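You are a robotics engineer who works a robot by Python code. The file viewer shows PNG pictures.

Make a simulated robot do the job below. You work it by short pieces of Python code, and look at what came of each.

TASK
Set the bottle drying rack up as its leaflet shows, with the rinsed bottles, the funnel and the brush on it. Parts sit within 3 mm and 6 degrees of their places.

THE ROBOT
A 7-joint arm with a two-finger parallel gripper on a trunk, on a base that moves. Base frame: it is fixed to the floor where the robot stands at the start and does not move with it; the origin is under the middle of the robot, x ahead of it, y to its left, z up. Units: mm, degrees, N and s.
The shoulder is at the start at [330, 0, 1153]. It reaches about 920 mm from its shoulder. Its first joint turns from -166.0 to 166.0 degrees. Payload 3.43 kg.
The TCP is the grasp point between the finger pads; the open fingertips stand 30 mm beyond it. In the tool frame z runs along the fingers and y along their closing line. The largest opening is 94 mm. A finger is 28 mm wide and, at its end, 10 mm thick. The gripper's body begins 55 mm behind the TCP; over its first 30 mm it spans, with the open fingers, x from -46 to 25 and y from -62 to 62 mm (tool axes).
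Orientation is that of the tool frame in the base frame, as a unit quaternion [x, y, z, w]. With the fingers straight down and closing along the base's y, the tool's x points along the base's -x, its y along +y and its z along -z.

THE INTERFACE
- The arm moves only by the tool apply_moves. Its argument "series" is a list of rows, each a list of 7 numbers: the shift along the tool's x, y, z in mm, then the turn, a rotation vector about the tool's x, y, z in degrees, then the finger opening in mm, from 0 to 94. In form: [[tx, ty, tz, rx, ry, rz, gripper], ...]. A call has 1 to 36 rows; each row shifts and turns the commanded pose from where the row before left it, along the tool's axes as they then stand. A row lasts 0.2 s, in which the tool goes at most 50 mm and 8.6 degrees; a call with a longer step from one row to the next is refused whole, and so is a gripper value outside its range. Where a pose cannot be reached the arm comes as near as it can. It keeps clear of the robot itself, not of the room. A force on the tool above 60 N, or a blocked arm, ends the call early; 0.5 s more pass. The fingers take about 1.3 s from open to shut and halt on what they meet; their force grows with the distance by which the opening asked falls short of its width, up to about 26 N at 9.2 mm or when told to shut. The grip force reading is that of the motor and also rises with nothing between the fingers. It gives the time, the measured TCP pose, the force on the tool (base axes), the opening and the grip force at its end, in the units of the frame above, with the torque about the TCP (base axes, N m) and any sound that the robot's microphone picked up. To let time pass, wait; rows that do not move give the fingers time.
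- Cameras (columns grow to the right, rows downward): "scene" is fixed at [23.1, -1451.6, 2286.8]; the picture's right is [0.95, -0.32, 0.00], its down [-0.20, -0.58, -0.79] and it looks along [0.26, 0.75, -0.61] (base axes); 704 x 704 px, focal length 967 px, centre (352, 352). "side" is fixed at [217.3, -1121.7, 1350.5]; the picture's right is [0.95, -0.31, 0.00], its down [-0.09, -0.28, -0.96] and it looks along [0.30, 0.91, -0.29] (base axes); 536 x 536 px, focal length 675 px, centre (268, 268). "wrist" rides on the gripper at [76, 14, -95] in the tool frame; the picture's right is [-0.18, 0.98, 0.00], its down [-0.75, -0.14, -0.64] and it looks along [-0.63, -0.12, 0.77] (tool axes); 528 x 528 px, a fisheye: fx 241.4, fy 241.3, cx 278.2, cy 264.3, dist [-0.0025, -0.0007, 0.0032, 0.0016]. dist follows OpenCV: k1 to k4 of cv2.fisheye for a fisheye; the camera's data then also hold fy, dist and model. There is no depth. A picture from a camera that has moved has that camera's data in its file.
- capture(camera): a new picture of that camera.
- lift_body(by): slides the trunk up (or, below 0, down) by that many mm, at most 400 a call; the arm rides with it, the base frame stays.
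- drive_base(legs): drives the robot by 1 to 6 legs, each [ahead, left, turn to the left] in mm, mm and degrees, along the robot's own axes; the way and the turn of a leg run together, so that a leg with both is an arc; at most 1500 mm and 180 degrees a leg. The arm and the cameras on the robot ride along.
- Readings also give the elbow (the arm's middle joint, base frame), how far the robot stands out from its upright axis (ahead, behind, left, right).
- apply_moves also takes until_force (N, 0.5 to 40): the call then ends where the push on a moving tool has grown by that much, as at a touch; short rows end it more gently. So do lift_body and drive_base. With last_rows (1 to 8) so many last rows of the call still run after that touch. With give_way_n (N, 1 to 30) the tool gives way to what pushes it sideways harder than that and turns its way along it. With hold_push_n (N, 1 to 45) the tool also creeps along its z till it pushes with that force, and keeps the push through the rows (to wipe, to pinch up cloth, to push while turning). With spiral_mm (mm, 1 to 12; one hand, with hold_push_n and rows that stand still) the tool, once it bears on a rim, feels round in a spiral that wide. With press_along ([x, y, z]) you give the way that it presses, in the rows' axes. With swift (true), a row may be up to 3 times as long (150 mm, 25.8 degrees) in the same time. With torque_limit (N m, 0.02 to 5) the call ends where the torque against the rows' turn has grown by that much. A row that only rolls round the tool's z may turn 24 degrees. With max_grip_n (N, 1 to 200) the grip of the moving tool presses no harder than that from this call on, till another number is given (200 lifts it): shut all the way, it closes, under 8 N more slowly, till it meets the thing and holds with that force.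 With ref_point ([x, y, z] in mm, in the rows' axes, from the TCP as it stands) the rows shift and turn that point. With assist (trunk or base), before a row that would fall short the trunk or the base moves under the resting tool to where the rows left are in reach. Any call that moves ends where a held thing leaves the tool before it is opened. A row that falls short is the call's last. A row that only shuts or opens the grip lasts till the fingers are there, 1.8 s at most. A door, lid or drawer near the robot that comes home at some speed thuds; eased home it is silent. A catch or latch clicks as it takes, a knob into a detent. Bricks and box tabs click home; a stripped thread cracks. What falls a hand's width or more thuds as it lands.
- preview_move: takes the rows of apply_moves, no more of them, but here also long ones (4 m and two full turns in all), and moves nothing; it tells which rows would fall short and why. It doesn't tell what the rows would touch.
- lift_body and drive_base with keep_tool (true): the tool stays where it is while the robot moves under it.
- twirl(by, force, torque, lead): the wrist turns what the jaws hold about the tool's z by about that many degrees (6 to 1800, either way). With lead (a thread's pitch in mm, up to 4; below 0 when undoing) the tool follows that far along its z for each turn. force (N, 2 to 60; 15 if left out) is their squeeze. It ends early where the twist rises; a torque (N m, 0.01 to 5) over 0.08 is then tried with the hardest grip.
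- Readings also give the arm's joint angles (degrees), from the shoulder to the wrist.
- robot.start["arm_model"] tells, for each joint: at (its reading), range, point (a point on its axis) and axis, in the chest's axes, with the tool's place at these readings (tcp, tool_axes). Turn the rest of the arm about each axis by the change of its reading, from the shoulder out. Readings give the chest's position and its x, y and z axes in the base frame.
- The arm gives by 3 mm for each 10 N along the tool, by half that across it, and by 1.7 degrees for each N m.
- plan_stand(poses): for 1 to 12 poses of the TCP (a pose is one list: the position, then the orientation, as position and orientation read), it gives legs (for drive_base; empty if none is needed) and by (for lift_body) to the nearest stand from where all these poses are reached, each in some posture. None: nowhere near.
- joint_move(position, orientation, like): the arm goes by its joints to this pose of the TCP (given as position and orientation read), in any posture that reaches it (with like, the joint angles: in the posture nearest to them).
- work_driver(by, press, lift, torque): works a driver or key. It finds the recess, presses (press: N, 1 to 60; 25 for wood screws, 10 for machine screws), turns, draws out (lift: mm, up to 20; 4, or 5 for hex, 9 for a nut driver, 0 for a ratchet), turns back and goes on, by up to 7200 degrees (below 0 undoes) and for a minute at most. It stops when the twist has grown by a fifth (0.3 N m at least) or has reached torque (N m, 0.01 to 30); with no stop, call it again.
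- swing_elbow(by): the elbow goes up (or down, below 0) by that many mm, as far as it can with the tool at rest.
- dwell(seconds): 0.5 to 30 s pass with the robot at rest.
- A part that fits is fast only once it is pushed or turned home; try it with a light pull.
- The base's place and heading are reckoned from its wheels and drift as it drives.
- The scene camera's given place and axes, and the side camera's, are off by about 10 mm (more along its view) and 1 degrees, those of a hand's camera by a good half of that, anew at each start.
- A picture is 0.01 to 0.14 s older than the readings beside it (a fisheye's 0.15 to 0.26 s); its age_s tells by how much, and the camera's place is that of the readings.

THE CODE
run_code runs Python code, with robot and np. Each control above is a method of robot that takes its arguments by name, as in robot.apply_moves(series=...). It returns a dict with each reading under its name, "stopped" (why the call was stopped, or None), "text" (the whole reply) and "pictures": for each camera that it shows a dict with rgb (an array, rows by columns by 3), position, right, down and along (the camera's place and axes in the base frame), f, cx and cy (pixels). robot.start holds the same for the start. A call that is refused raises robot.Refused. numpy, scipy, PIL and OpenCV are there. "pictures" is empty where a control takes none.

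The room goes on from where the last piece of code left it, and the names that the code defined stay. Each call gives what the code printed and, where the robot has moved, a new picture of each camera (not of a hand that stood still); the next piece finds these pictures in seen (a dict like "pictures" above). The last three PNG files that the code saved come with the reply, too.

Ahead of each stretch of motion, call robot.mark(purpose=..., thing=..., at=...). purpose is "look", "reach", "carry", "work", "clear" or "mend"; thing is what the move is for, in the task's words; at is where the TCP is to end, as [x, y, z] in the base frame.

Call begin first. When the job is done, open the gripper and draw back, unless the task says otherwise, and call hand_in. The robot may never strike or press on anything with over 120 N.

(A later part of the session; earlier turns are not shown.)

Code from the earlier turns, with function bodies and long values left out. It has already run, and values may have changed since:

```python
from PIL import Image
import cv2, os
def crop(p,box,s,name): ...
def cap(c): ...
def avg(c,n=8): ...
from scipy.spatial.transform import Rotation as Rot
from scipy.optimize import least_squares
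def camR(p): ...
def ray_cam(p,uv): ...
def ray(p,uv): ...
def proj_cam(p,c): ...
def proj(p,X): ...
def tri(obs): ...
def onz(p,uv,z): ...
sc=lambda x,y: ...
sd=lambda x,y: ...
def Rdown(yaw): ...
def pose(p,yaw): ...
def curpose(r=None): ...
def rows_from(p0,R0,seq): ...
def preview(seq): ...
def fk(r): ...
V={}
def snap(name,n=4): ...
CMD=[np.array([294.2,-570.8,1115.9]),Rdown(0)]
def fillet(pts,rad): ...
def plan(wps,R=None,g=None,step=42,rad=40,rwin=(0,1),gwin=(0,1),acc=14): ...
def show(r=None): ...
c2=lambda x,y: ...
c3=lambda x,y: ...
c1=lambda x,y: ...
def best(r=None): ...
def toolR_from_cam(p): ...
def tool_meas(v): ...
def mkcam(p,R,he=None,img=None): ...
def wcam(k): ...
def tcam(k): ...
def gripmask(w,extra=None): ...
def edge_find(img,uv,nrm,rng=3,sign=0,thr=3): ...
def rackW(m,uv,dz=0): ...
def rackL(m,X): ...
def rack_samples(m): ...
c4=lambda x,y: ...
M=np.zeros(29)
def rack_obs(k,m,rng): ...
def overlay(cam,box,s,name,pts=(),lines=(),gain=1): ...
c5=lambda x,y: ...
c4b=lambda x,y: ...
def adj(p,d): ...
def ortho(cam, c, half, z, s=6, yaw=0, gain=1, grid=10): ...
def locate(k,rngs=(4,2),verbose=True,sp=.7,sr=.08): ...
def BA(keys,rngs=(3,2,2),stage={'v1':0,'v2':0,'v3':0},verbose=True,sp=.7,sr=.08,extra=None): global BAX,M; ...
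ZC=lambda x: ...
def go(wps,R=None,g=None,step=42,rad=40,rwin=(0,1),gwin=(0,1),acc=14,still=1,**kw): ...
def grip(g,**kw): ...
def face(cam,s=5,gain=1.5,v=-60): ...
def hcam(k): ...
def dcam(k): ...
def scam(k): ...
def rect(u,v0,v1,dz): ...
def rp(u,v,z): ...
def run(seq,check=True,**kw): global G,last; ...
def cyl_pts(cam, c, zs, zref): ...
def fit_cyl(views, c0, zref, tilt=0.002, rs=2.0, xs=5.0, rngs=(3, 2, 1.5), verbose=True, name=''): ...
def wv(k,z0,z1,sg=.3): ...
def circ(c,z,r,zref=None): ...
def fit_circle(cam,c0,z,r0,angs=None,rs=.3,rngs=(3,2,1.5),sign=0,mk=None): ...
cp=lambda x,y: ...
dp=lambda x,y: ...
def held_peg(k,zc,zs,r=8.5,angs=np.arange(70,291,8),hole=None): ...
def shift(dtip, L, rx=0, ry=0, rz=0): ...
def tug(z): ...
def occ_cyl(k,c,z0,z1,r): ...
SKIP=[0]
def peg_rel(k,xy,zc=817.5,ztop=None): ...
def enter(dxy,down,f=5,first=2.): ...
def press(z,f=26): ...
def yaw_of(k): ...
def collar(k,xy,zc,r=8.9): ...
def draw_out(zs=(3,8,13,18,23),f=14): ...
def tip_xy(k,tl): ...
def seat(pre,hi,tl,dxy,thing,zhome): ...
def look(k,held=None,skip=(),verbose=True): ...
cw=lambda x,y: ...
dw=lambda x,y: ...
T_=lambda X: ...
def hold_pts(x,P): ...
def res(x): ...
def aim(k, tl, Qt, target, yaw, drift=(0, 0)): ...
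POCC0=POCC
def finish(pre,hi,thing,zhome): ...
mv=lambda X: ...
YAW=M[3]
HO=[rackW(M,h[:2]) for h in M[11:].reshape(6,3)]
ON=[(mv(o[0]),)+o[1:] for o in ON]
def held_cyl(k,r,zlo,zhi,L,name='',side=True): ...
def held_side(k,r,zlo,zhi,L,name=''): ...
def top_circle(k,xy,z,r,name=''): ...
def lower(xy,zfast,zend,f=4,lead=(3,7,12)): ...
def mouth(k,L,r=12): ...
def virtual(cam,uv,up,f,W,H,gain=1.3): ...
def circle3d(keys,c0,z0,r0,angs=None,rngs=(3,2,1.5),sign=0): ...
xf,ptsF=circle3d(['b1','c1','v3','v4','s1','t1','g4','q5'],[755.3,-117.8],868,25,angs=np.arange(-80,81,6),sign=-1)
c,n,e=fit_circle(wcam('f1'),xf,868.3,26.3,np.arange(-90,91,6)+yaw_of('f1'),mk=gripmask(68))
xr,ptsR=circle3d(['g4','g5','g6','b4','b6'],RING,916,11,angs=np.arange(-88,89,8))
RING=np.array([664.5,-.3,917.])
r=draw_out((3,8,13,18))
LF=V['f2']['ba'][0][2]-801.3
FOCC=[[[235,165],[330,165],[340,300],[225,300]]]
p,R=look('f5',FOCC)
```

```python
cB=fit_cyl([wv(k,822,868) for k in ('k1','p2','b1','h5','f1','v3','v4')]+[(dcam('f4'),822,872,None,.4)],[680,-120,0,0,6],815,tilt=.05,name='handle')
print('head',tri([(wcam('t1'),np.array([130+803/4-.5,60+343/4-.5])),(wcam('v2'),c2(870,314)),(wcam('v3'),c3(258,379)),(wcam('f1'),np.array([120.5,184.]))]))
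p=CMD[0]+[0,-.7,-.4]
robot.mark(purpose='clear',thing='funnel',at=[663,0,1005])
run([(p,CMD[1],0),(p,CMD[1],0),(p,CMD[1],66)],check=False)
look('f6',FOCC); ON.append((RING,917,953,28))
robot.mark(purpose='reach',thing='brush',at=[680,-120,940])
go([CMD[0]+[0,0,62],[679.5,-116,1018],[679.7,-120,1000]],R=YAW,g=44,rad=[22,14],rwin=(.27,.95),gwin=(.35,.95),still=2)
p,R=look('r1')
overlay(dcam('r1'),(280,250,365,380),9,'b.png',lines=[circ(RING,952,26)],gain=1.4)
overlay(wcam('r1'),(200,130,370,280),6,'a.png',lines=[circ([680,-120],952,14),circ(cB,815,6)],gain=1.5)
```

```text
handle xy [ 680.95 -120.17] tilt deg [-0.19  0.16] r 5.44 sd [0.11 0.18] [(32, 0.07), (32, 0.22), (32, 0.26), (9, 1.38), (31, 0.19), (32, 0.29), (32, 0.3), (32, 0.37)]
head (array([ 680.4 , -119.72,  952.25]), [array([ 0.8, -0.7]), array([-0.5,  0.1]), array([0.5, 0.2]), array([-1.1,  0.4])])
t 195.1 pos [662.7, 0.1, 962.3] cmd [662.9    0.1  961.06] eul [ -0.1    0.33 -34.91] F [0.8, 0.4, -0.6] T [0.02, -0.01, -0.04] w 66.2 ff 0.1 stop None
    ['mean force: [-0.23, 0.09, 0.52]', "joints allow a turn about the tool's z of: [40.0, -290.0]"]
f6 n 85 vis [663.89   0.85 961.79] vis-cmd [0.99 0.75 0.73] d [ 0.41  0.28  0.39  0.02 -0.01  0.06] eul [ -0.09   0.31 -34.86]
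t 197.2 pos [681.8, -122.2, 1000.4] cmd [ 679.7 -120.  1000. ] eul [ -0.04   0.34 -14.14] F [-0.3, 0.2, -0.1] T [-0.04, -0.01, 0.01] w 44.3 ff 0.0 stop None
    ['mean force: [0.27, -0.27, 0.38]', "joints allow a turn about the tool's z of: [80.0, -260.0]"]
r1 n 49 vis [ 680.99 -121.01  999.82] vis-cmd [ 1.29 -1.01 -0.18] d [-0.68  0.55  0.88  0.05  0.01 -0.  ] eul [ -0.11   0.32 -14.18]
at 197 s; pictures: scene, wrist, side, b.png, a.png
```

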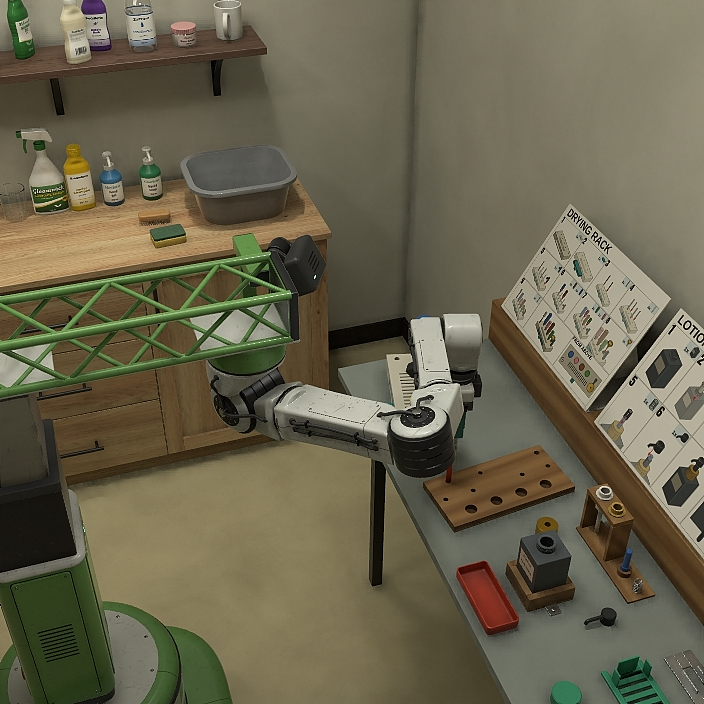

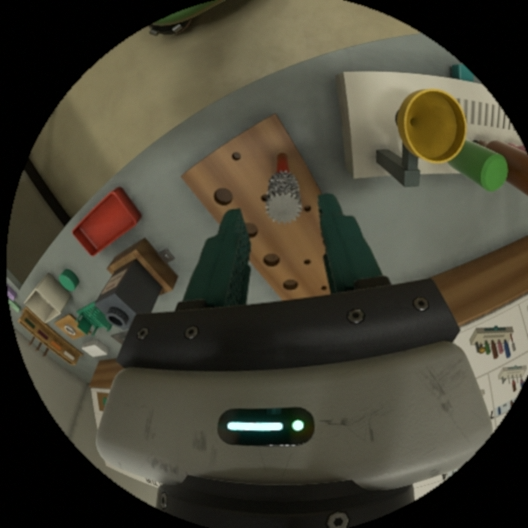

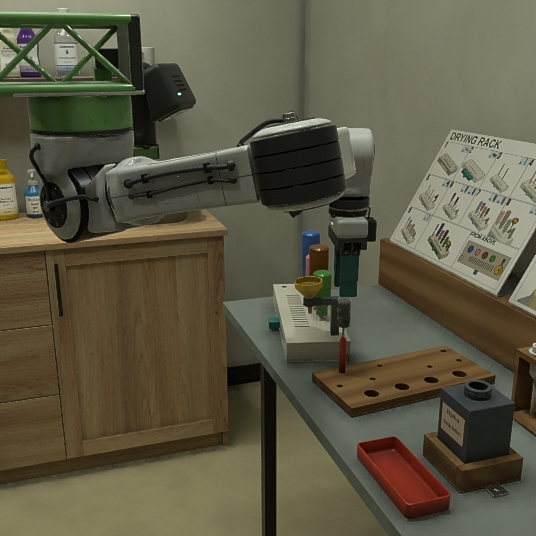

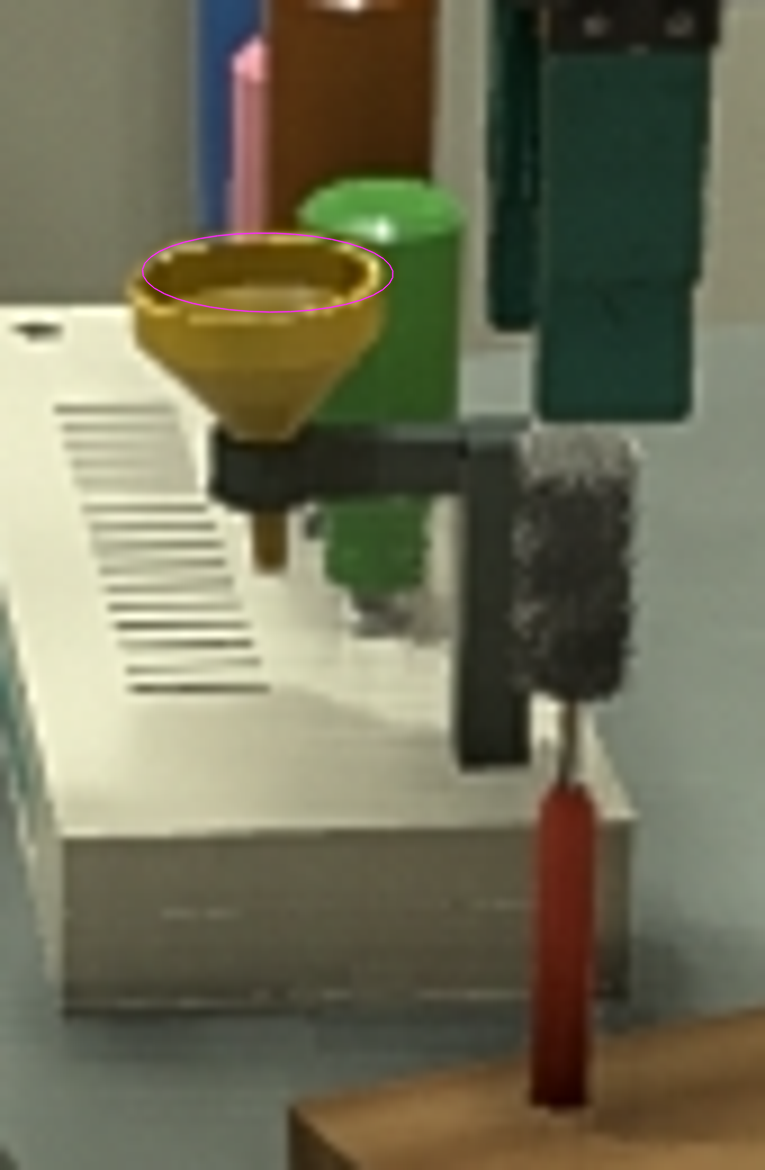

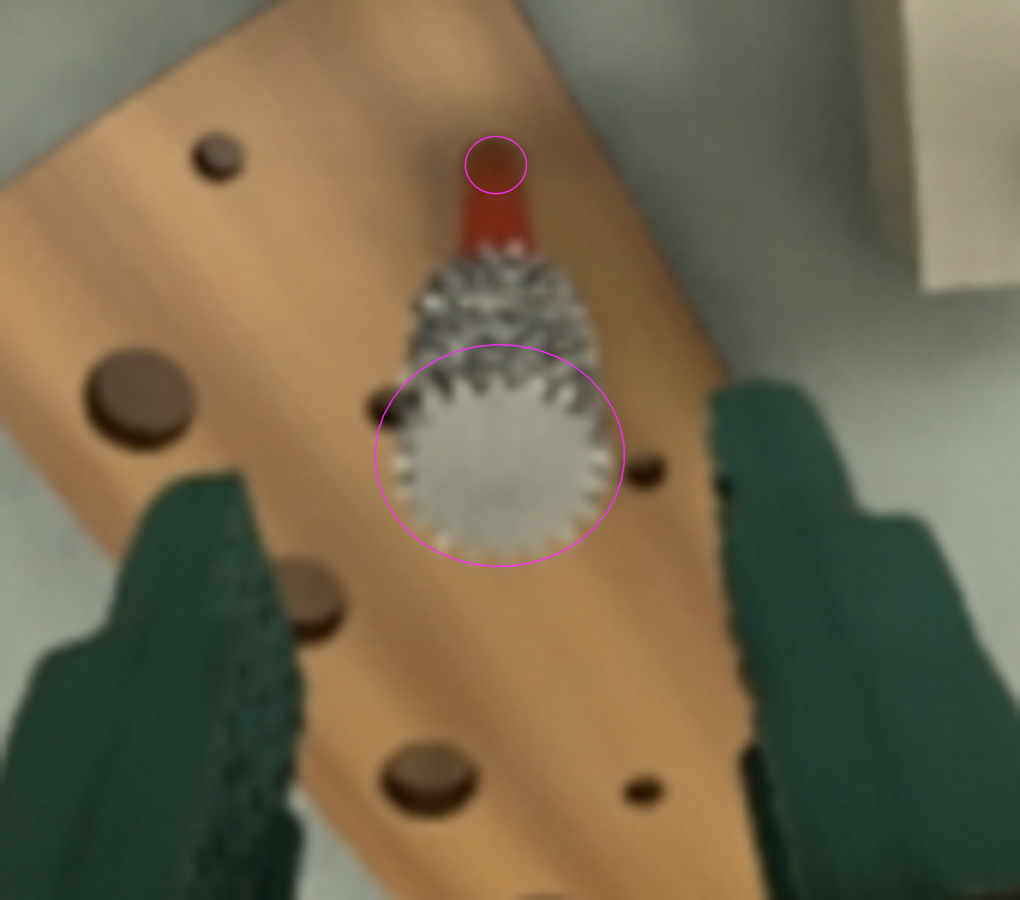

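```python
print(RING)
for ks in (['r1'],['f6'],['f5']):
    try:
        x,c=circle3d(ks,RING,951,23.9,angs=np.arange(-80,81,6),sign=-1)
    except Exception as e: print(e)
x,c=circle3d(['r1'],RING,951,23.9,angs=np.arange(-80,81,6),sign=-1)
overlay(wcam('r1'),np.array([0,0,528,528]),2,'a.png',lines=[c])
u=proj(dcam('r1'),np.array([664.5,0,920.])); print(u)
u=np.round(u).astype(int).ravel()
overlay(dcam('r1'),np.array([u[0]-50,u[1]-45,u[0]+50,u[1]+75]),8,'b.png')
u=np.round(proj(scam('r1'),np.array([664.5,0,920.]))).astype(int).ravel()
overlay(scam('r1'),np.array([u[0]-50,u[1]-55,u[0]+50,u[1]+65]),8,'c.png')
```

```text
[664.5  -0.3 917. ]
[ 628.26  -64.03 1054.99    7.21] tilt [-3.74 -0.22] med 0.05270104485008067 [np.int64(27)]
[732.15 -73.5  803.62  56.8 ] tilt [-0.69 -2.98] med 0.0677327834765385 [np.int64(23)]
[658.05   7.69 963.18  22.55] tilt [-0.5   0.08] med 0.07397328156595107 [np.int64(18)]
[ 628.26  -64.03 1054.99    7.21] tilt [-3.74 -0.22] med 0.05270104485008067 [np.int64(27)]
[308.99 295.77]
at 197 s; pictures: a.png, b.png, c.png
```

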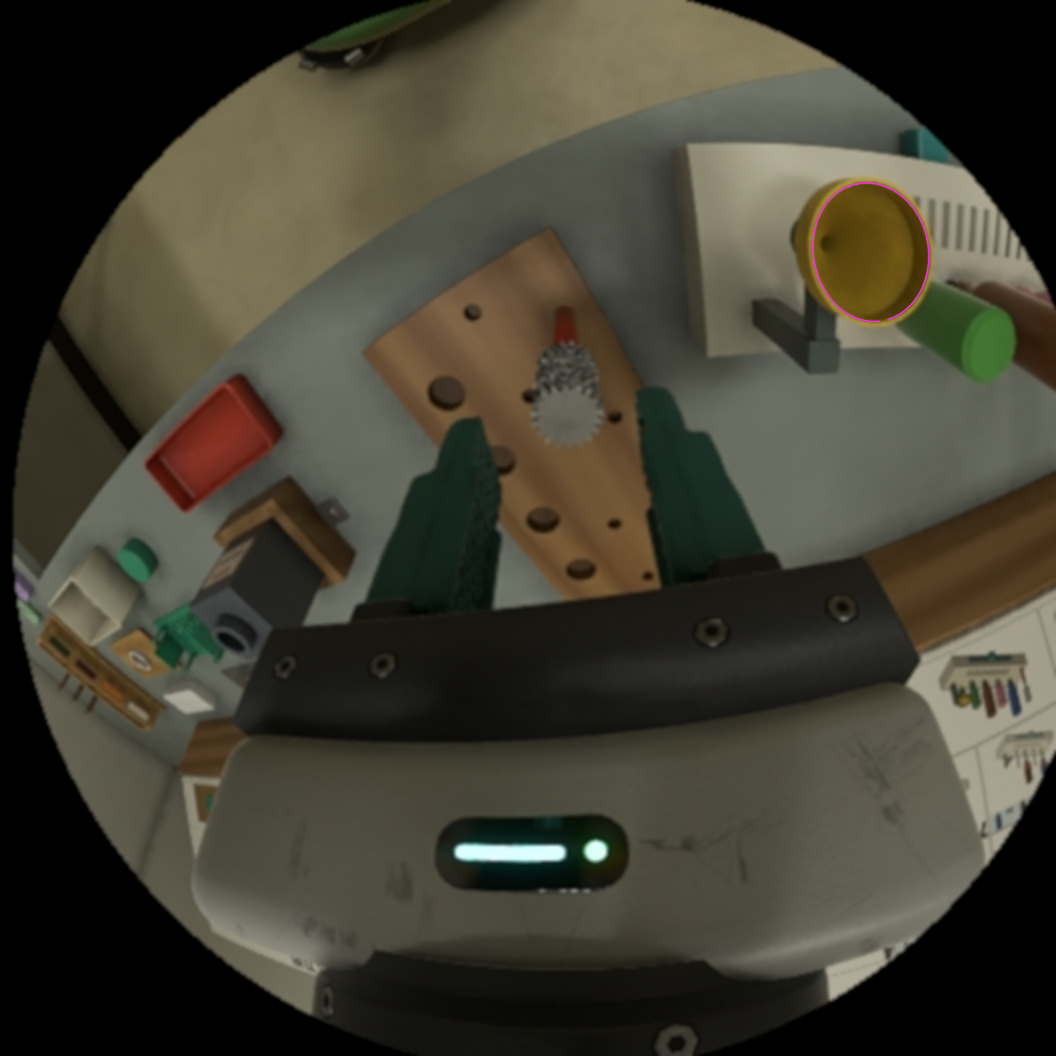

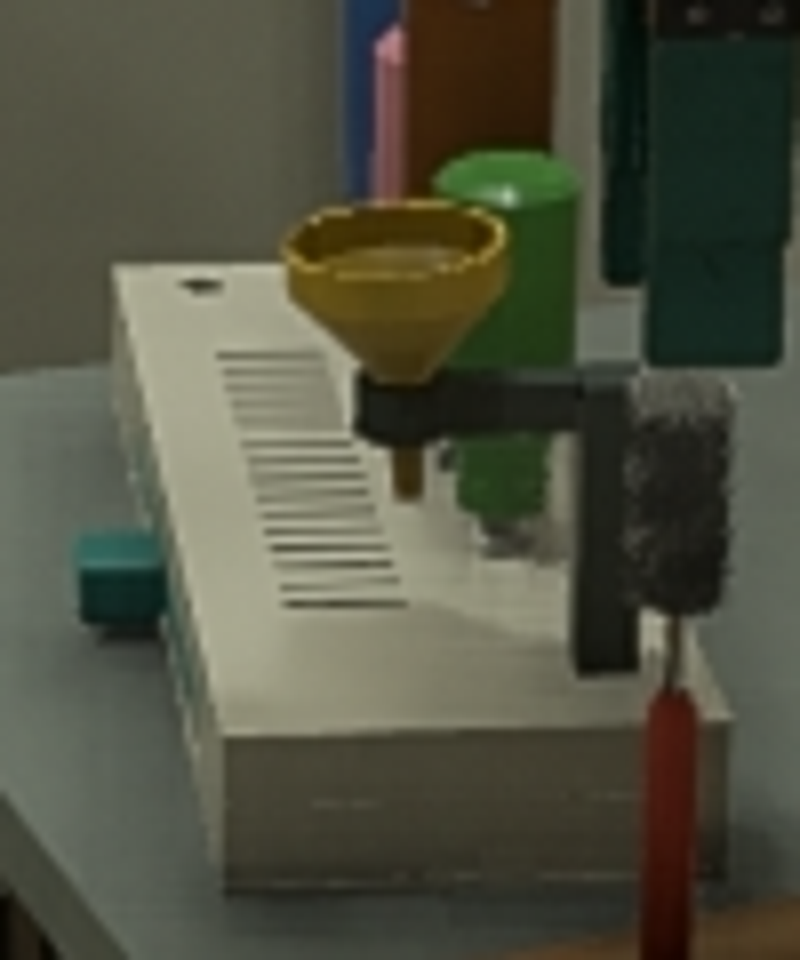

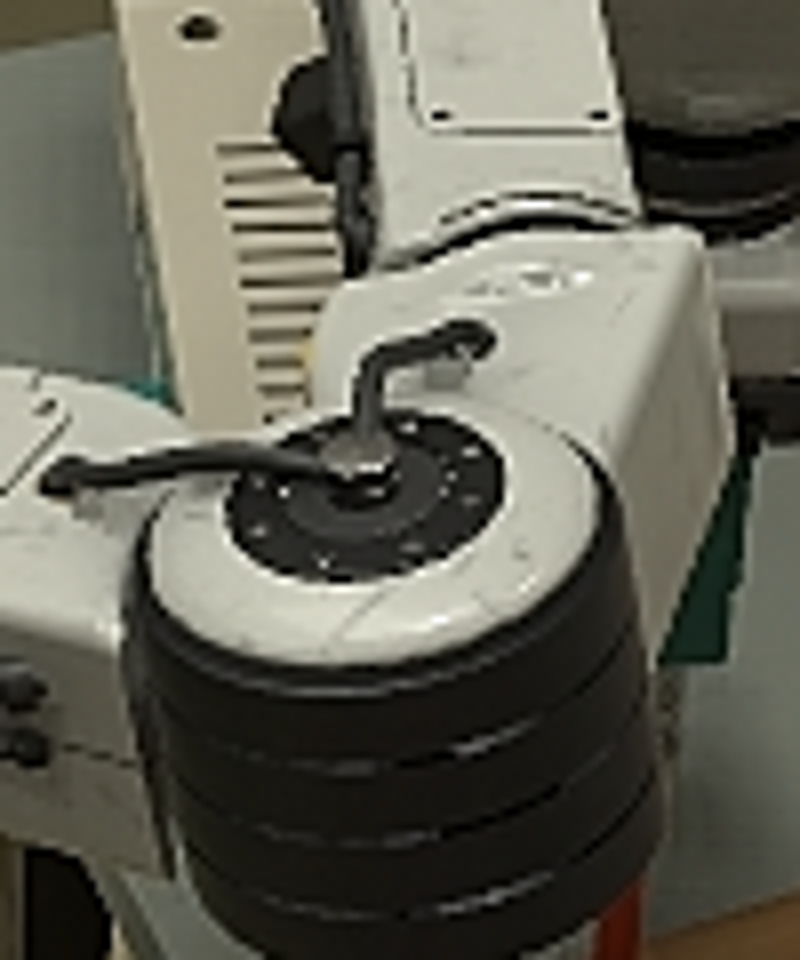

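```python
from scipy.ndimage import map_coordinates
def yel_center(cam,z,c,half):
    # centroid of yellowness along a horizontal line (perp to view) through c at height z
    v=np.r_[c[:2]-cam['position'][:2],0]; v/=np.linalg.norm(v); rt=np.array([v[1],-v[0],0])
    s=np.linspace(-half,half,161); P=np.r_[c[:2],z]+s[:,None]*rt; uv=proj(cam,P)
    im=cam['f32']; rgb=np.stack([map_coordinates(im[...,i],[uv[:,1],uv[:,0]],order=3) for i in range(3)],1)
    return s,rgb
for k in ('f5','f6','r1'):
    cam=dcam(k); out=[]
    for z in (890,893,896,899):
        s,rgb=yel_center(cam,z,RING,8); b=rgb[:,2]; bg=np.interp(s,[-7,7],[b[:20].mean(),b[-20:].mean()]); w=np.clip(1-b/bg,0,None); out.append(((w*s).sum()/w.sum()).round(2))
    o2=[]
    for z in (925,928,931,934,938,941,944,947):
        s,rgb=yel_center(cam,z,RING,34); b=rgb[:,2]; g=np.gradient(b); i=np.argmin(g[:75]); 
        q=rgb[:,0]-rgb[:,1]; gq=np.gradient(q); j=85+np.argmin(gq[85:]); o2.append((z,round(s[i],1),round(s[j],1),round((s[i]+s[j])/2,1)))
    print(k,'spout',out); print('   ',[(a,float(b),float(c),float(d)) for a,b,c,d in o2])
# wrist: fixed radius
cam=wcam('r1'); t=np.radians(np.arange(0,360,6))
def fc(x,t,r):
    d=np.c_[np.cos(t),np.sin(t)]; return x[:3]+r*np.c_[d,-(d@x[3:5])]
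x=np.array([663,0,951,0,0.])
v=x[:2]-cam['position'][:2]; a0=np.arctan2(v[1],v[0])
im=cam['f32']; lum=im.mean(2)
u=np.round(proj(cam,np.array([664.5,0,940.]))).astype(int).ravel()
overlay(cam,np.array([u[0]-50,u[1]-50,u[0]+55,u[1]+70]),8,'a.png',gain=1.4)
overlay(cam,np.array([u[0]-50,u[1]-50,u[0]+55,u[1]+70]),8,'b.png',gain=1.4,lines=[circ(RING,951,26),circ(RING,951,23.9),circ(RING,939,23.9),circ(RING,912,3),circ(RING,917,11)])
```

```text
f5 spout [np.float64(-1.01), np.float64(-0.79), np.float64(-0.85), np.float64(-0.98)]
    [(925, -25.1, 13.6, -5.7), (928, -25.1, 14.9, -5.1), (931, -25.1, 17.8, -3.6), (934, -25.1, 21.2, -1.9), (938, -25.1, 25.1, -0.0), (941, -26.8, 25.1, -0.9), (944, -26.8, 25.9, -0.4), (947, -24.6, 25.9, 0.6)]
f6 spout [np.float64(1.25), np.float64(1.17), np.float64(0.9), np.float64(0.21)]
    [(925, -25.5, 11.9, -6.8), (928, -25.5, 14.9, -5.3), (931, -25.5, 17.8, -3.8), (934, -25.5, 20.0, -2.8), (938, -27.2, 23.4, -1.9), (941, -27.6, 23.8, -1.9), (944, -27.2, 24.6, -1.3), (947, -27.6, 24.6, -1.5)]
r1 spout [np.float64(1.34), np.float64(1.25), np.float64(1.02), np.float64(0.28)]
    [(925, -15.7, 12.3, -1.7), (928, -18.3, 15.3, -1.5), (931, -22.1, 19.1, -1.5), (934, -25.5, 20.8, -2.3), (938, -27.6, 22.9, -2.3), (941, -27.6, 23.8, -1.9), (944, -28.0, 24.2, -1.9), (947, -25.9, 23.8, -1.1)]
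at 197 s; pictures: a.png, b.png
```

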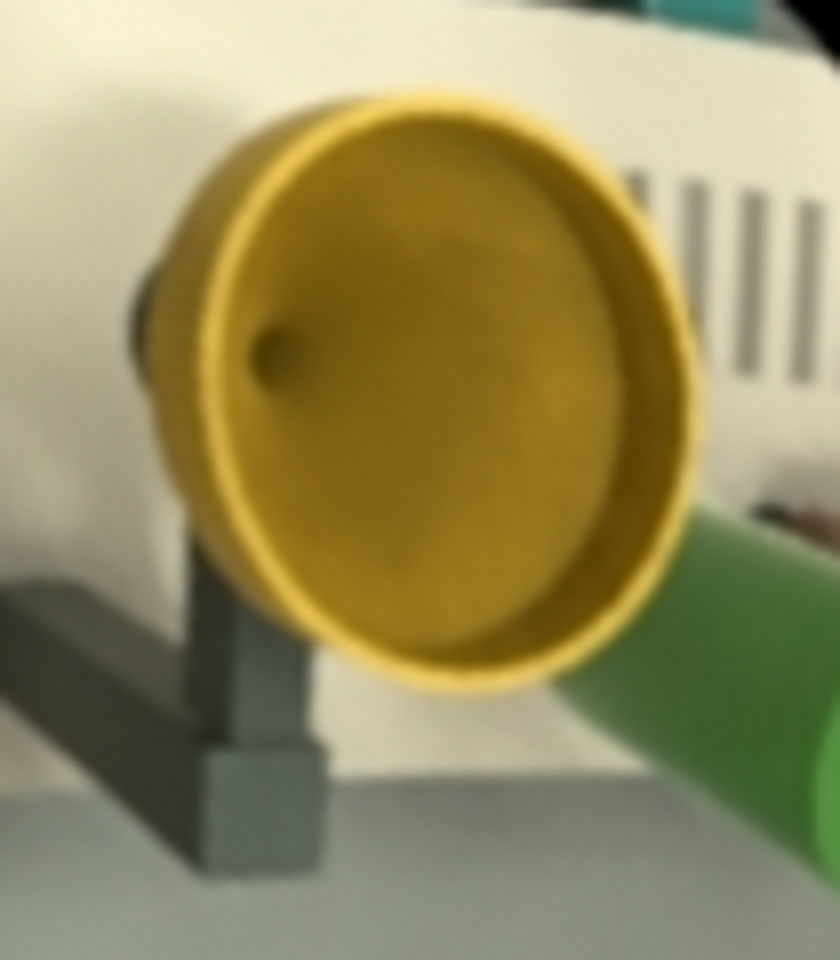

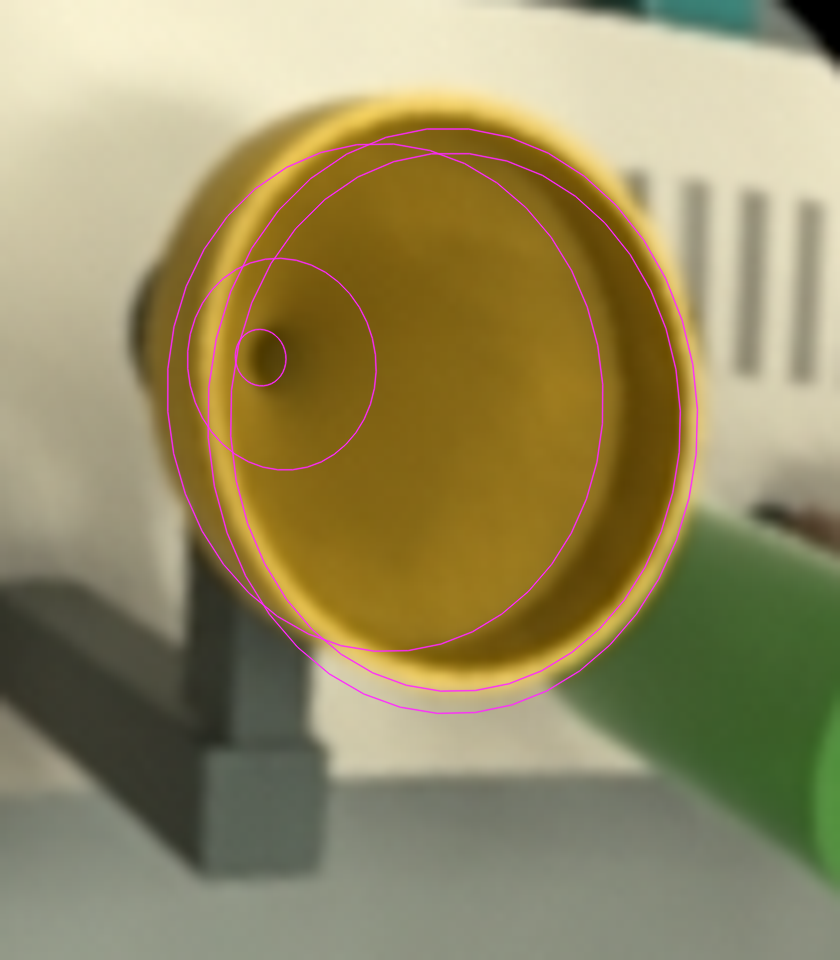

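```python
robot.mark(purpose='reach',thing='brush',at=[679.8,-119.4,938])
go([[679.8,-119.4,938]],g=38,step=20,acc=8)
p,R=look('r2')
print('head in tool',R.inv().apply(np.array([680.6,-120,930])-p))
```

```text
t 198.9 pos [679.0, -119.8, 938.6] cmd [ 679.8 -119.4  938. ] eul [ -0.16   0.33 -14.14] F [-0.3, 0.1, -0.3] T [-0.03, 0.0, 0.01] w 38.3 ff 0.0 stop None
    ["joints allow a turn about the tool's z of: [80.0, -260.0]"]
r2 n 27 vis [ 679.89 -118.58  938.77] vis-cmd [0.09 0.82 0.77] d [-0.06  0.03  1.05  0.01  0.   -0.02] eul [ -0.17   0.32 -14.21]
head in tool [-1.09 -1.18  8.77]
at 199 s; pictures: scene, wrist, side
```

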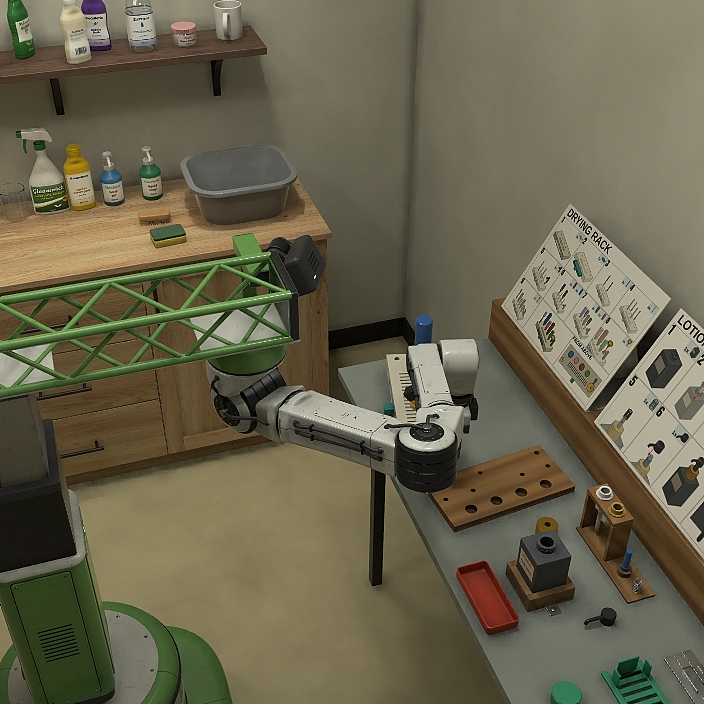

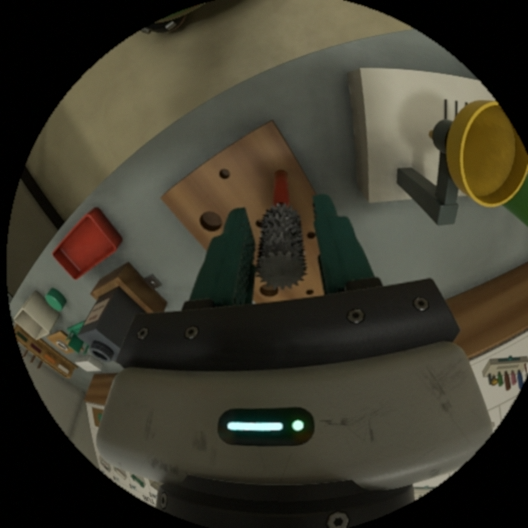

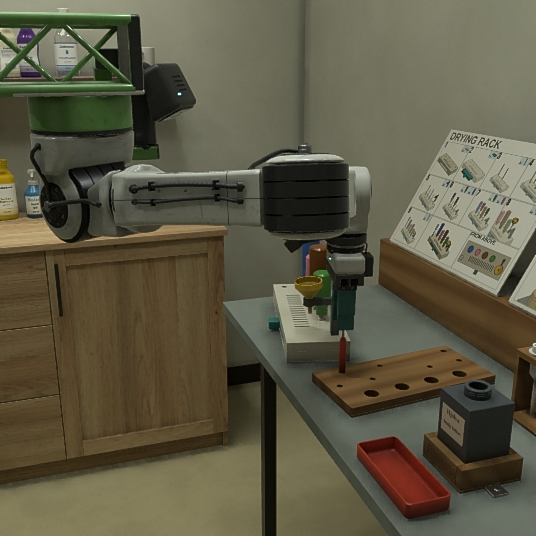

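```python
r=grip(0)
print(r['text'][:600])
if 8<r['width']<30 and np.linalg.norm(r['ft_force'])<6:
    robot.mark(purpose='carry',thing='brush',at=[715,283.3,950])
    r=draw_out()
p,R=look('r3')
```

```text
t 199.7 pos [679.1, -119.7, 938.1] cmd [ 679.8 -119.4  938. ] eul [ -0.16   0.33 -14.14] F [0.8, -0.8, 0.8] T [-0.01, 0.04, 0.01] w 20.5 ff 26.1 stop None
    ['mean force: [-0.12, -0.08, -0.22]', "joints allow a turn about the tool's z of: [80.0, -260.0]"]
time_s: 199.7
position: [679.1, -119.7, 938.1]
orientation: [0.123, 0.992, -0.001, -0.003]
ft_force: [0.8, -0.8, 0.8]
mean force: [-0.12, -0.08, -0.22]
wrist_torque: [-0.01, 0.04, 0.01]
width: 20.5
finger_force: 26.1
joint angles: [58.5, 97.5, -96.2, 133.7, 91.4, -80.5, 88.9]
elbow: [496.4, -403.4, 1197.5]
joints allow a turn about the tool's z of: [80.0, -260.0]
trunk travel left (down, up): [-350.0, 260.0]
robot x, y, heading: [-59.7, -111.4, 0.0]
stands out: [787.0, 450.0, 328.0, 367.0]
chest position: [271.8, -111.6, 1154.2]
chest axes: [[1.0, 0.0008, -0.0002], [-0.0008, 1.0, 0.0], [0.0002
t 201.1 pos [678.9, -119.3, 962.6] cmd [ 679.8 -119.4  961. ] eul [ -0.16   0.33 -14.14] F [-0.3, -0.3, 0.3] T [-0.02, 0.0, 0.0] w 20.5 ff 26.2 stop None
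    ["joints allow a turn about the tool's z of: [80.0, -260.0]"]
r3 n 29 vis [ 680.06 -118.75  959.86] vis-cmd [ 0.26  0.65 -1.14] d [-0.26  0.15 -1.27 -0.    0.    0.02] eul [ -0.17   0.36 -14.19]
at 201 s; pictures: scene, wrist, side
```

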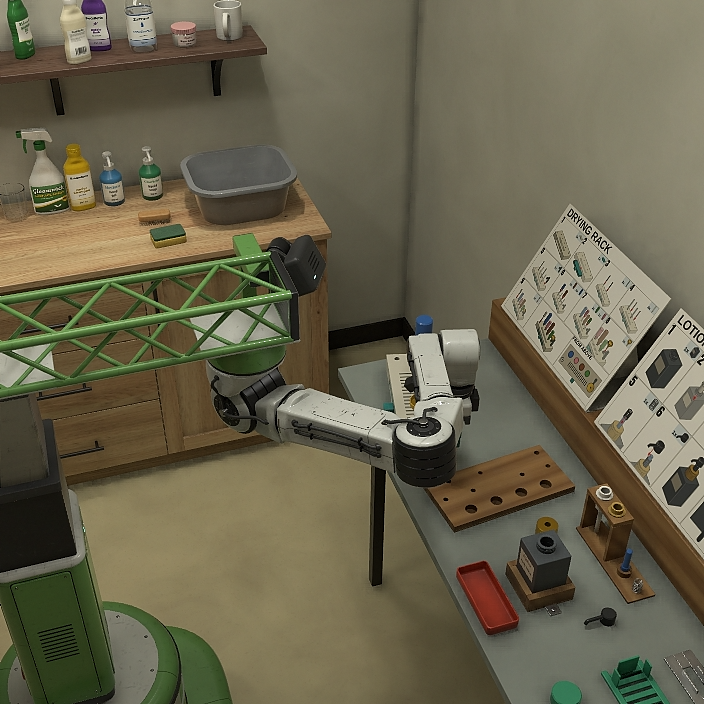

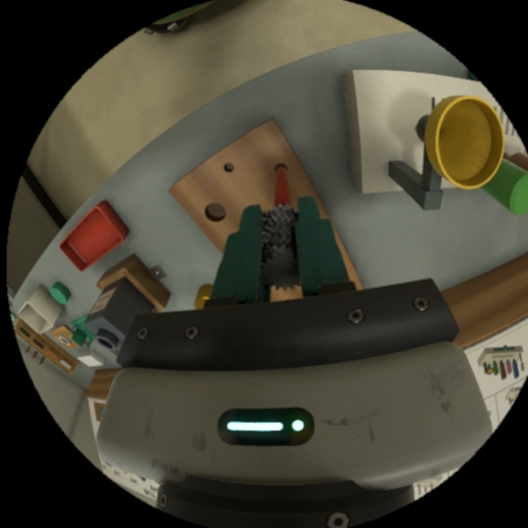

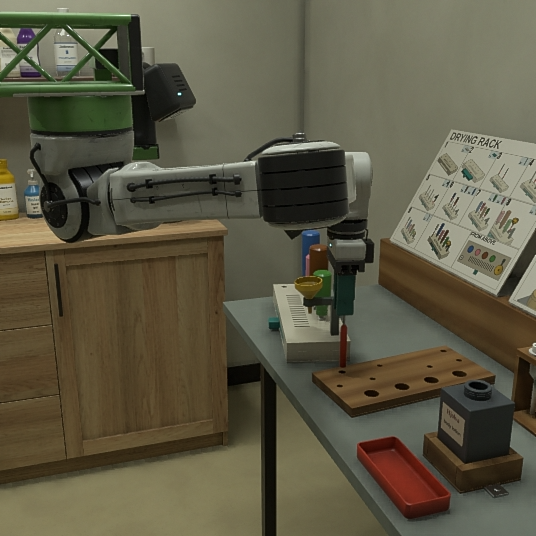

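```python
p,R=V['r3']['ba']
c,tl=held_side('r3',5.7,130,66,137,name='')
u=np.round(proj(dcam('r3'),p-[0,0,95])).astype(int).ravel()
overlay(dcam('r3'),np.array([u[0]-30,u[1]-45,u[0]+30,u[1]+45]),10,'a.png',lines=[circ(c[:2],p[2]-137,5.7)])
overlay(wcam('r3'),np.array([245,150,320,240]),10,'b.png',lines=[circ(c[:2],p[2]-137,5.7)],gain=1.5)
# funnel, multi-view ridge fit
def ridge(cam,uv,n,rng):
    s=np.linspace(-rng,rng,41); P=uv[:,None,:]+s[None,:,None]*n[:,None,:]; im=cam['f32']; y=im[...,0]+im[...,1]-2*im[...,2]
    v=map_coordinates(y,[P[...,1],P[...,0]],order=3); i=v.argmax(1); return uv+s[i][:,None]*n,(i>1)&(i<39)
def funnel_fit(keys,x=None):
    x=np.array([662,0,951,25,0,0.]) if x is None else x; t=np.radians(np.arange(0,360,6))
    def f(x,t):
        d=np.c_[np.cos(t),np.sin(t)]; return x[:3]+x[3]*np.c_[d,-(d@x[4:6])]
    for rng in (4,2.5,1.5):
        obs=[]
        for k in keys:
            cam=wcam(k); uv=proj(cam,f(x,t)); tg=proj(cam,f(x,t+.01))-uv; n=np.c_[tg[:,1],-tg[:,0]]; n/=np.linalg.norm(n,axis=1)[:,None]
            e,ok=ridge(cam,uv,n,rng); ok&=(uv>3).all(1)&(uv<523).all(1)&(np.linalg.norm(uv-[278,264],axis=1)<262); obs.append((cam,e,n,ok))
        s=least_squares(lambda x:np.concatenate([((proj(cam,f(x,t))-e)*n).sum(1)[ok]/.3 for cam,e,n,ok in obs]),x,loss='cauchy',x_scale=[1,1,1,1,.02,.02]); x=s.x
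    print(keys,x[:4],'lean',np.degrees(x[4:6]),'med',np.median(np.abs(s.fun))*.3,[int(o[3].sum()) for o in obs]); return x
xf=funnel_fit(['r1','r2']); xf=funnel_fit(['r1','r2','r3'])
```

```text
 xy [ 681.66 -119.28] tilt deg [0.08 0.25] r 5.53 sd [0.3  0.02] [(30, 0.15)]
tip in tool [ -2.54   0.29 136.99]
['r1', 'r2'] [661.75   0.08 950.97  24.79] lean [-4.9   0.11] med 0.08151523168207414 [60, 37]
['r1', 'r2', 'r3'] [661.77   0.08 951.    24.82] lean [-4.83  0.11] med 0.07939754955986596 [60, 37, 53]
at 201 s; pictures: a.png, b.png
```

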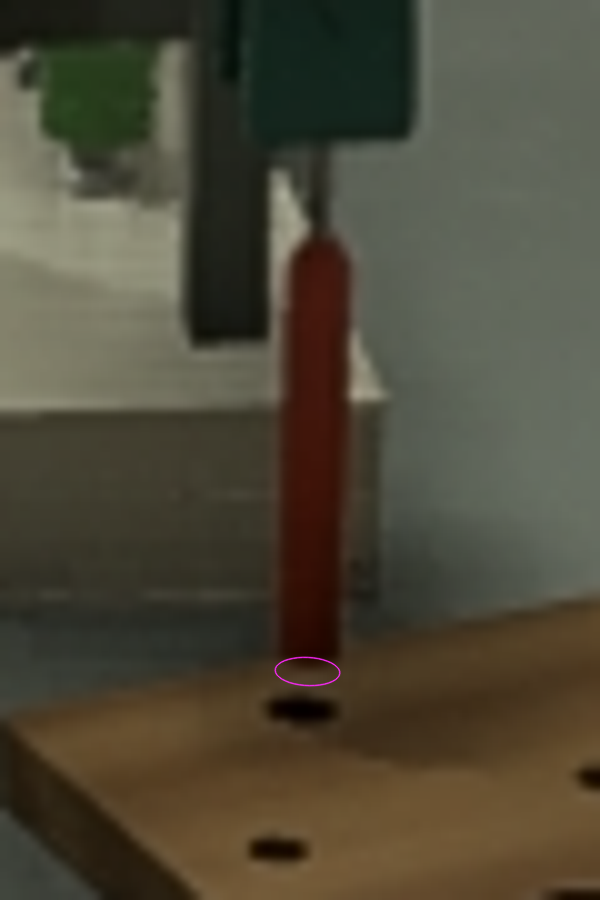

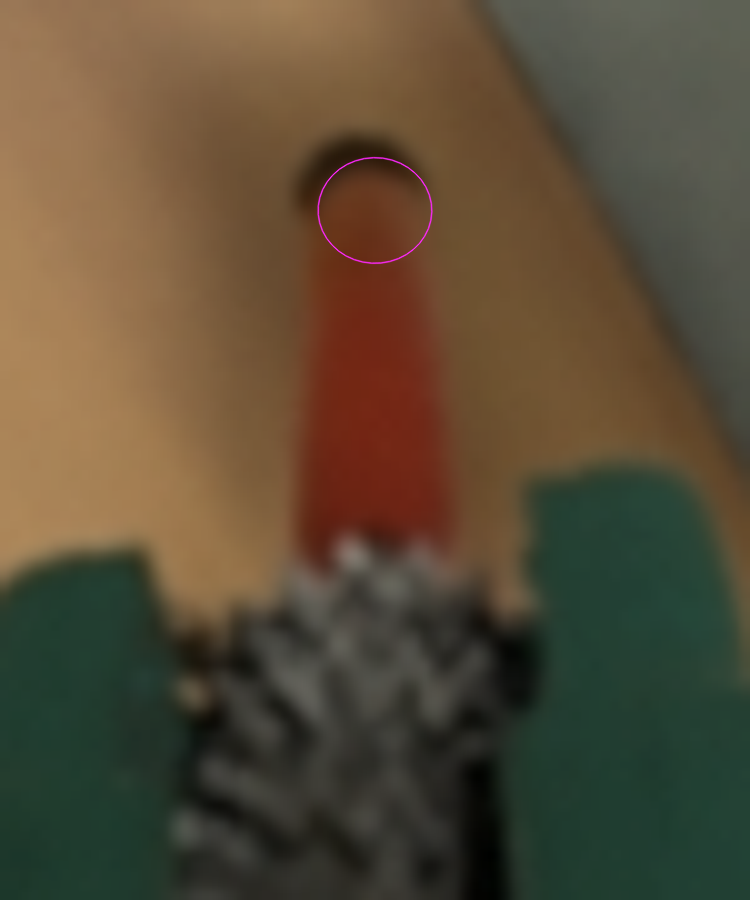

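```python
p,R=V['r3']['ba']
cb=fit_cyl([(dcam('r3'),p[2]-131,p[2]-66,None,.3),wv('r3',p[2]-133,p[2]-72)],[681.3,-120,0,0,5.5],p[2]-135.5,tilt=.02,xs=3,rs=.5,rngs=(2,1.5,1.2))
tlb=R.inv().apply(np.r_[cb[:2],p[2]-135.5]-p); ab=R.inv().apply(-np.r_[cb[2:4],1]); ab/=np.linalg.norm(ab); print(tlb,np.degrees(ab[:2]), 'at TCP',tlb-ab*135.5)
overlay(wcam('r3'),np.array([245,150,320,240]),10,'b.png',lines=[circ(cb[:2],p[2]-135.5,5.5),circ(cb[:2]+cb[2:4]*65,p[2]-70.5,5.5),circ(np.array([680.95,-120.17]),815,6.5)],gain=1.5)
print(ON, SKIP)
print(rackL(M,np.array([[715.0,283.25,842],[664.5,0,917],[680,-119.4,842],[763.62,239.79,842]])))
```

```text
xy [ 681.36 -120.18] tilt deg [0.03 0.64] r 5.39 sd [0.26 0.25] [(32, 0.17), (26, 0.26)]
[ -2.46  -0.66 135.49] [-0.48 -0.46] at TCP [-1.32  0.42 -0.  ]
[(array([763.62, 239.79, 841.84]), 842, 976, 9), (array([733.71, 123.53, 841.84]), 842, 976, 9), (array([748.66, 181.69, 841.84]), 842, 940, 9), (array([718.72,  65.33, 841.84]), 842, 940, 9), (array([712.17, -12.61, 841.84]), 842, 917, 12), (array([663.74,  -0.16, 916.34]), 900, 917, 12), (array([687.96,  -6.39, 879.09]), 900, 917, 16), (array([733.71, 123.53, 841.84]), 850, 978, 22), (array([763.62, 239.79, 841.84]), 850, 978, 22), (array([718.72,  65.33, 841.84]), 850, 942, 20), (array([748.66, 181.69, 841.84]), 850, 942, 20), (array([664.5,  -0.3, 917. ]), 917, 953, 28)] [0, 2, 1, 3, 4]
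[[ 152.11  -36.      0.16]
 [-134.8   -14.38   75.16]
 [-246.57   30.37    0.16]
 [ 122.12   21.91    0.16]]
at 201 s; pictures: b.png
```

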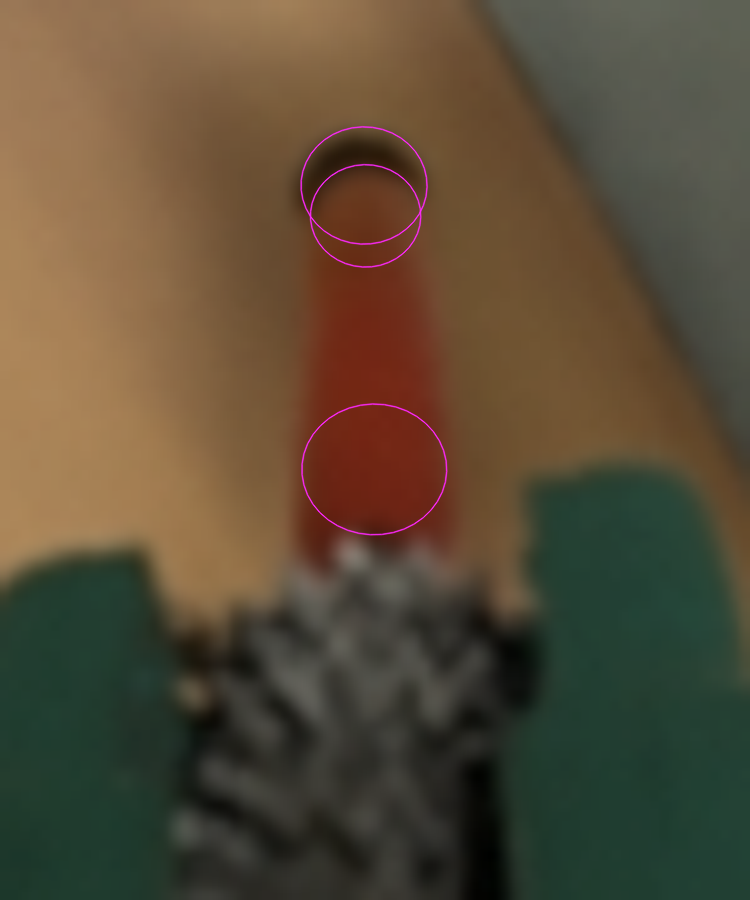

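```python
tlb=np.array([-2.4,-.6,135.5]); ab=np.array([np.radians(-.48),np.radians(-.2),1]); ab/=np.linalg.norm(ab)
Qb=Rot.from_rotvec(np.cross([0,0,1],ab))
pc,Rc=aim('r3',tlb,Qb,np.r_[HO[5][:2],841.84+5],YAW+.2,drift=(.5,.1)); pc[2]-=1.5
print(pc,(Rc*Rdown(0).inv()).as_euler('xyz',degrees=True))
wps=[rp(-228,20,1125),rp(-75,-44,1125),np.r_[pc[:2],1035],pc]
seq=plan(wps,Rc,None,42,50,(0,.8),(0,1),12)
P=np.array([CMD[0]]+[s[0] for s in seq]); Pd=np.concatenate([np.linspace(P[i],P[i+1],10) for i in range(len(P)-1)])
obst=[((661.8,0),28,955),((712.2,-12.6),12,918),((688,-6.4),20,918),(HO[0][:2],21,978),(HO[2][:2],21,978),(HO[1][:2],19,943),(HO[3][:2],19,943)]
cl=[]
for c_,r_,zt in obst:
    dh=np.maximum(np.linalg.norm(Pd[:,:2]-c_,axis=1)-r_-7,0); dv=np.maximum(Pd[:,2]-136-zt,0); cl.append(np.hypot(dh,dv).min())
print(len(seq),np.round(cl,1))
if min(cl)>20:
    robot.mark(purpose='carry',thing='brush',at=[float(pc[0]),float(pc[1]),958])
    run(seq+[seq[-1]])
    p,R=look('r4',held=POCC0 if isinstance(POCC0,list) else [POCC0],skip=[5])
    print('tip-hole',p+R.apply(tlb)-HO[5])
```

```text
[713.05 282.93 982.  ] [  0.37   0.12 -14.45]
18 [32.6 77.3 71.  32.5 35.8 36.1 51.2]
t 205.1 pos [710.7, 282.8, 980.8] cmd [713.05 282.93 982.  ] eul [  0.21   0.14 -14.25] F [-0.1, 0.3, -0.4] T [-0.03, 0.04, -0.02] w 20.5 ff 26.0 stop None
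    ["joints allow a turn about the tool's z of: [70.0, -280.0]"]
r4 n 115 vis [713.1  284.43 980.81] vis-cmd [ 0.06  1.5  -1.19] d [ 1.18  0.62  0.46 -0.05  0.02 -0.04] eul [  0.08   0.18 -14.26]
tip-hole [-0.07  0.31  3.46]
at 205 s; pictures: scene, wrist, side
```

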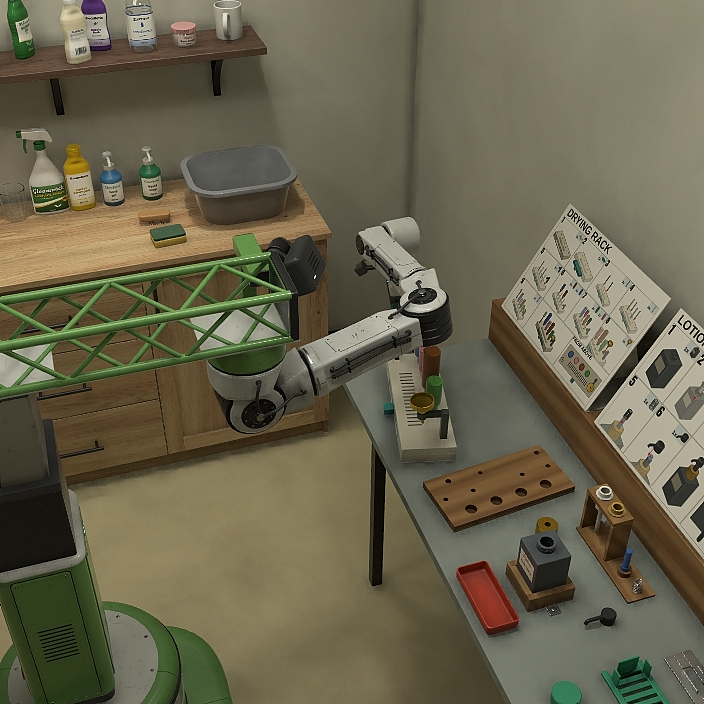

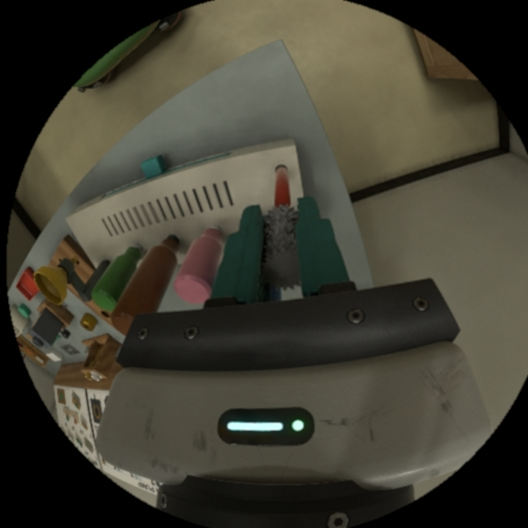

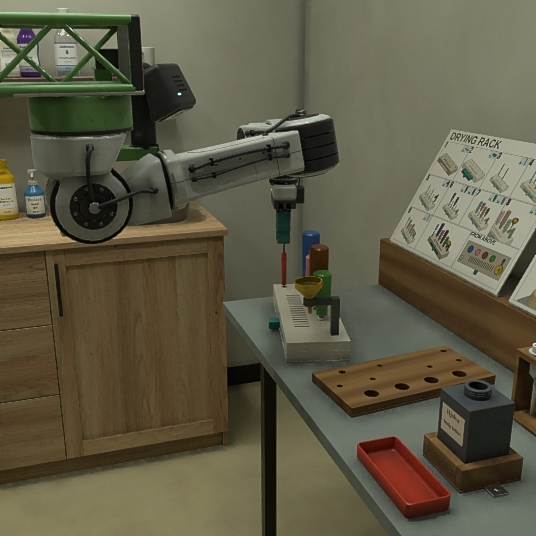

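```python
p,R=V['r4']['ba']; tip=p+R.apply(tlb)
u=np.round(proj(dcam('r4'),tip)).astype(int).ravel()
overlay(dcam('r4'),np.array([u[0]-20,u[1]-45,u[0]+20,u[1]+15]),14,'a.png',lines=[circ(HO[5][:2],841.84,6.5)],gain=1.3)
overlay(wcam('r4'),np.array([255,135,315,215]),11,'b.png',lines=[circ(tip[:2],tip[2],5.5),circ(HO[5][:2],841.84,6.5)],gain=1.5)
overlay(wcam('r4'),np.array([255,135,315,215]),11,'c.png',gain=1.5)
cb=fit_cyl([(dcam('r4'),p[2]-129,p[2]-66,None,.3),wv('r4',p[2]-125,p[2]-72)],[tip[0],tip[1],0,0,5.5],tip[2],tilt=.006,xs=3,rs=.5,rngs=(2,1.5,1.2)); print(cb[:2]-HO[5][:2])
```

```text
xy [714.81 284.15] tilt deg [-0.1  -0.15] r 5.51 sd [0.33 0.23] [(32, 0.19), (28, 0.1)]
[-0.19  0.91]
at 205 s; pictures: a.png, b.png, c.png
```

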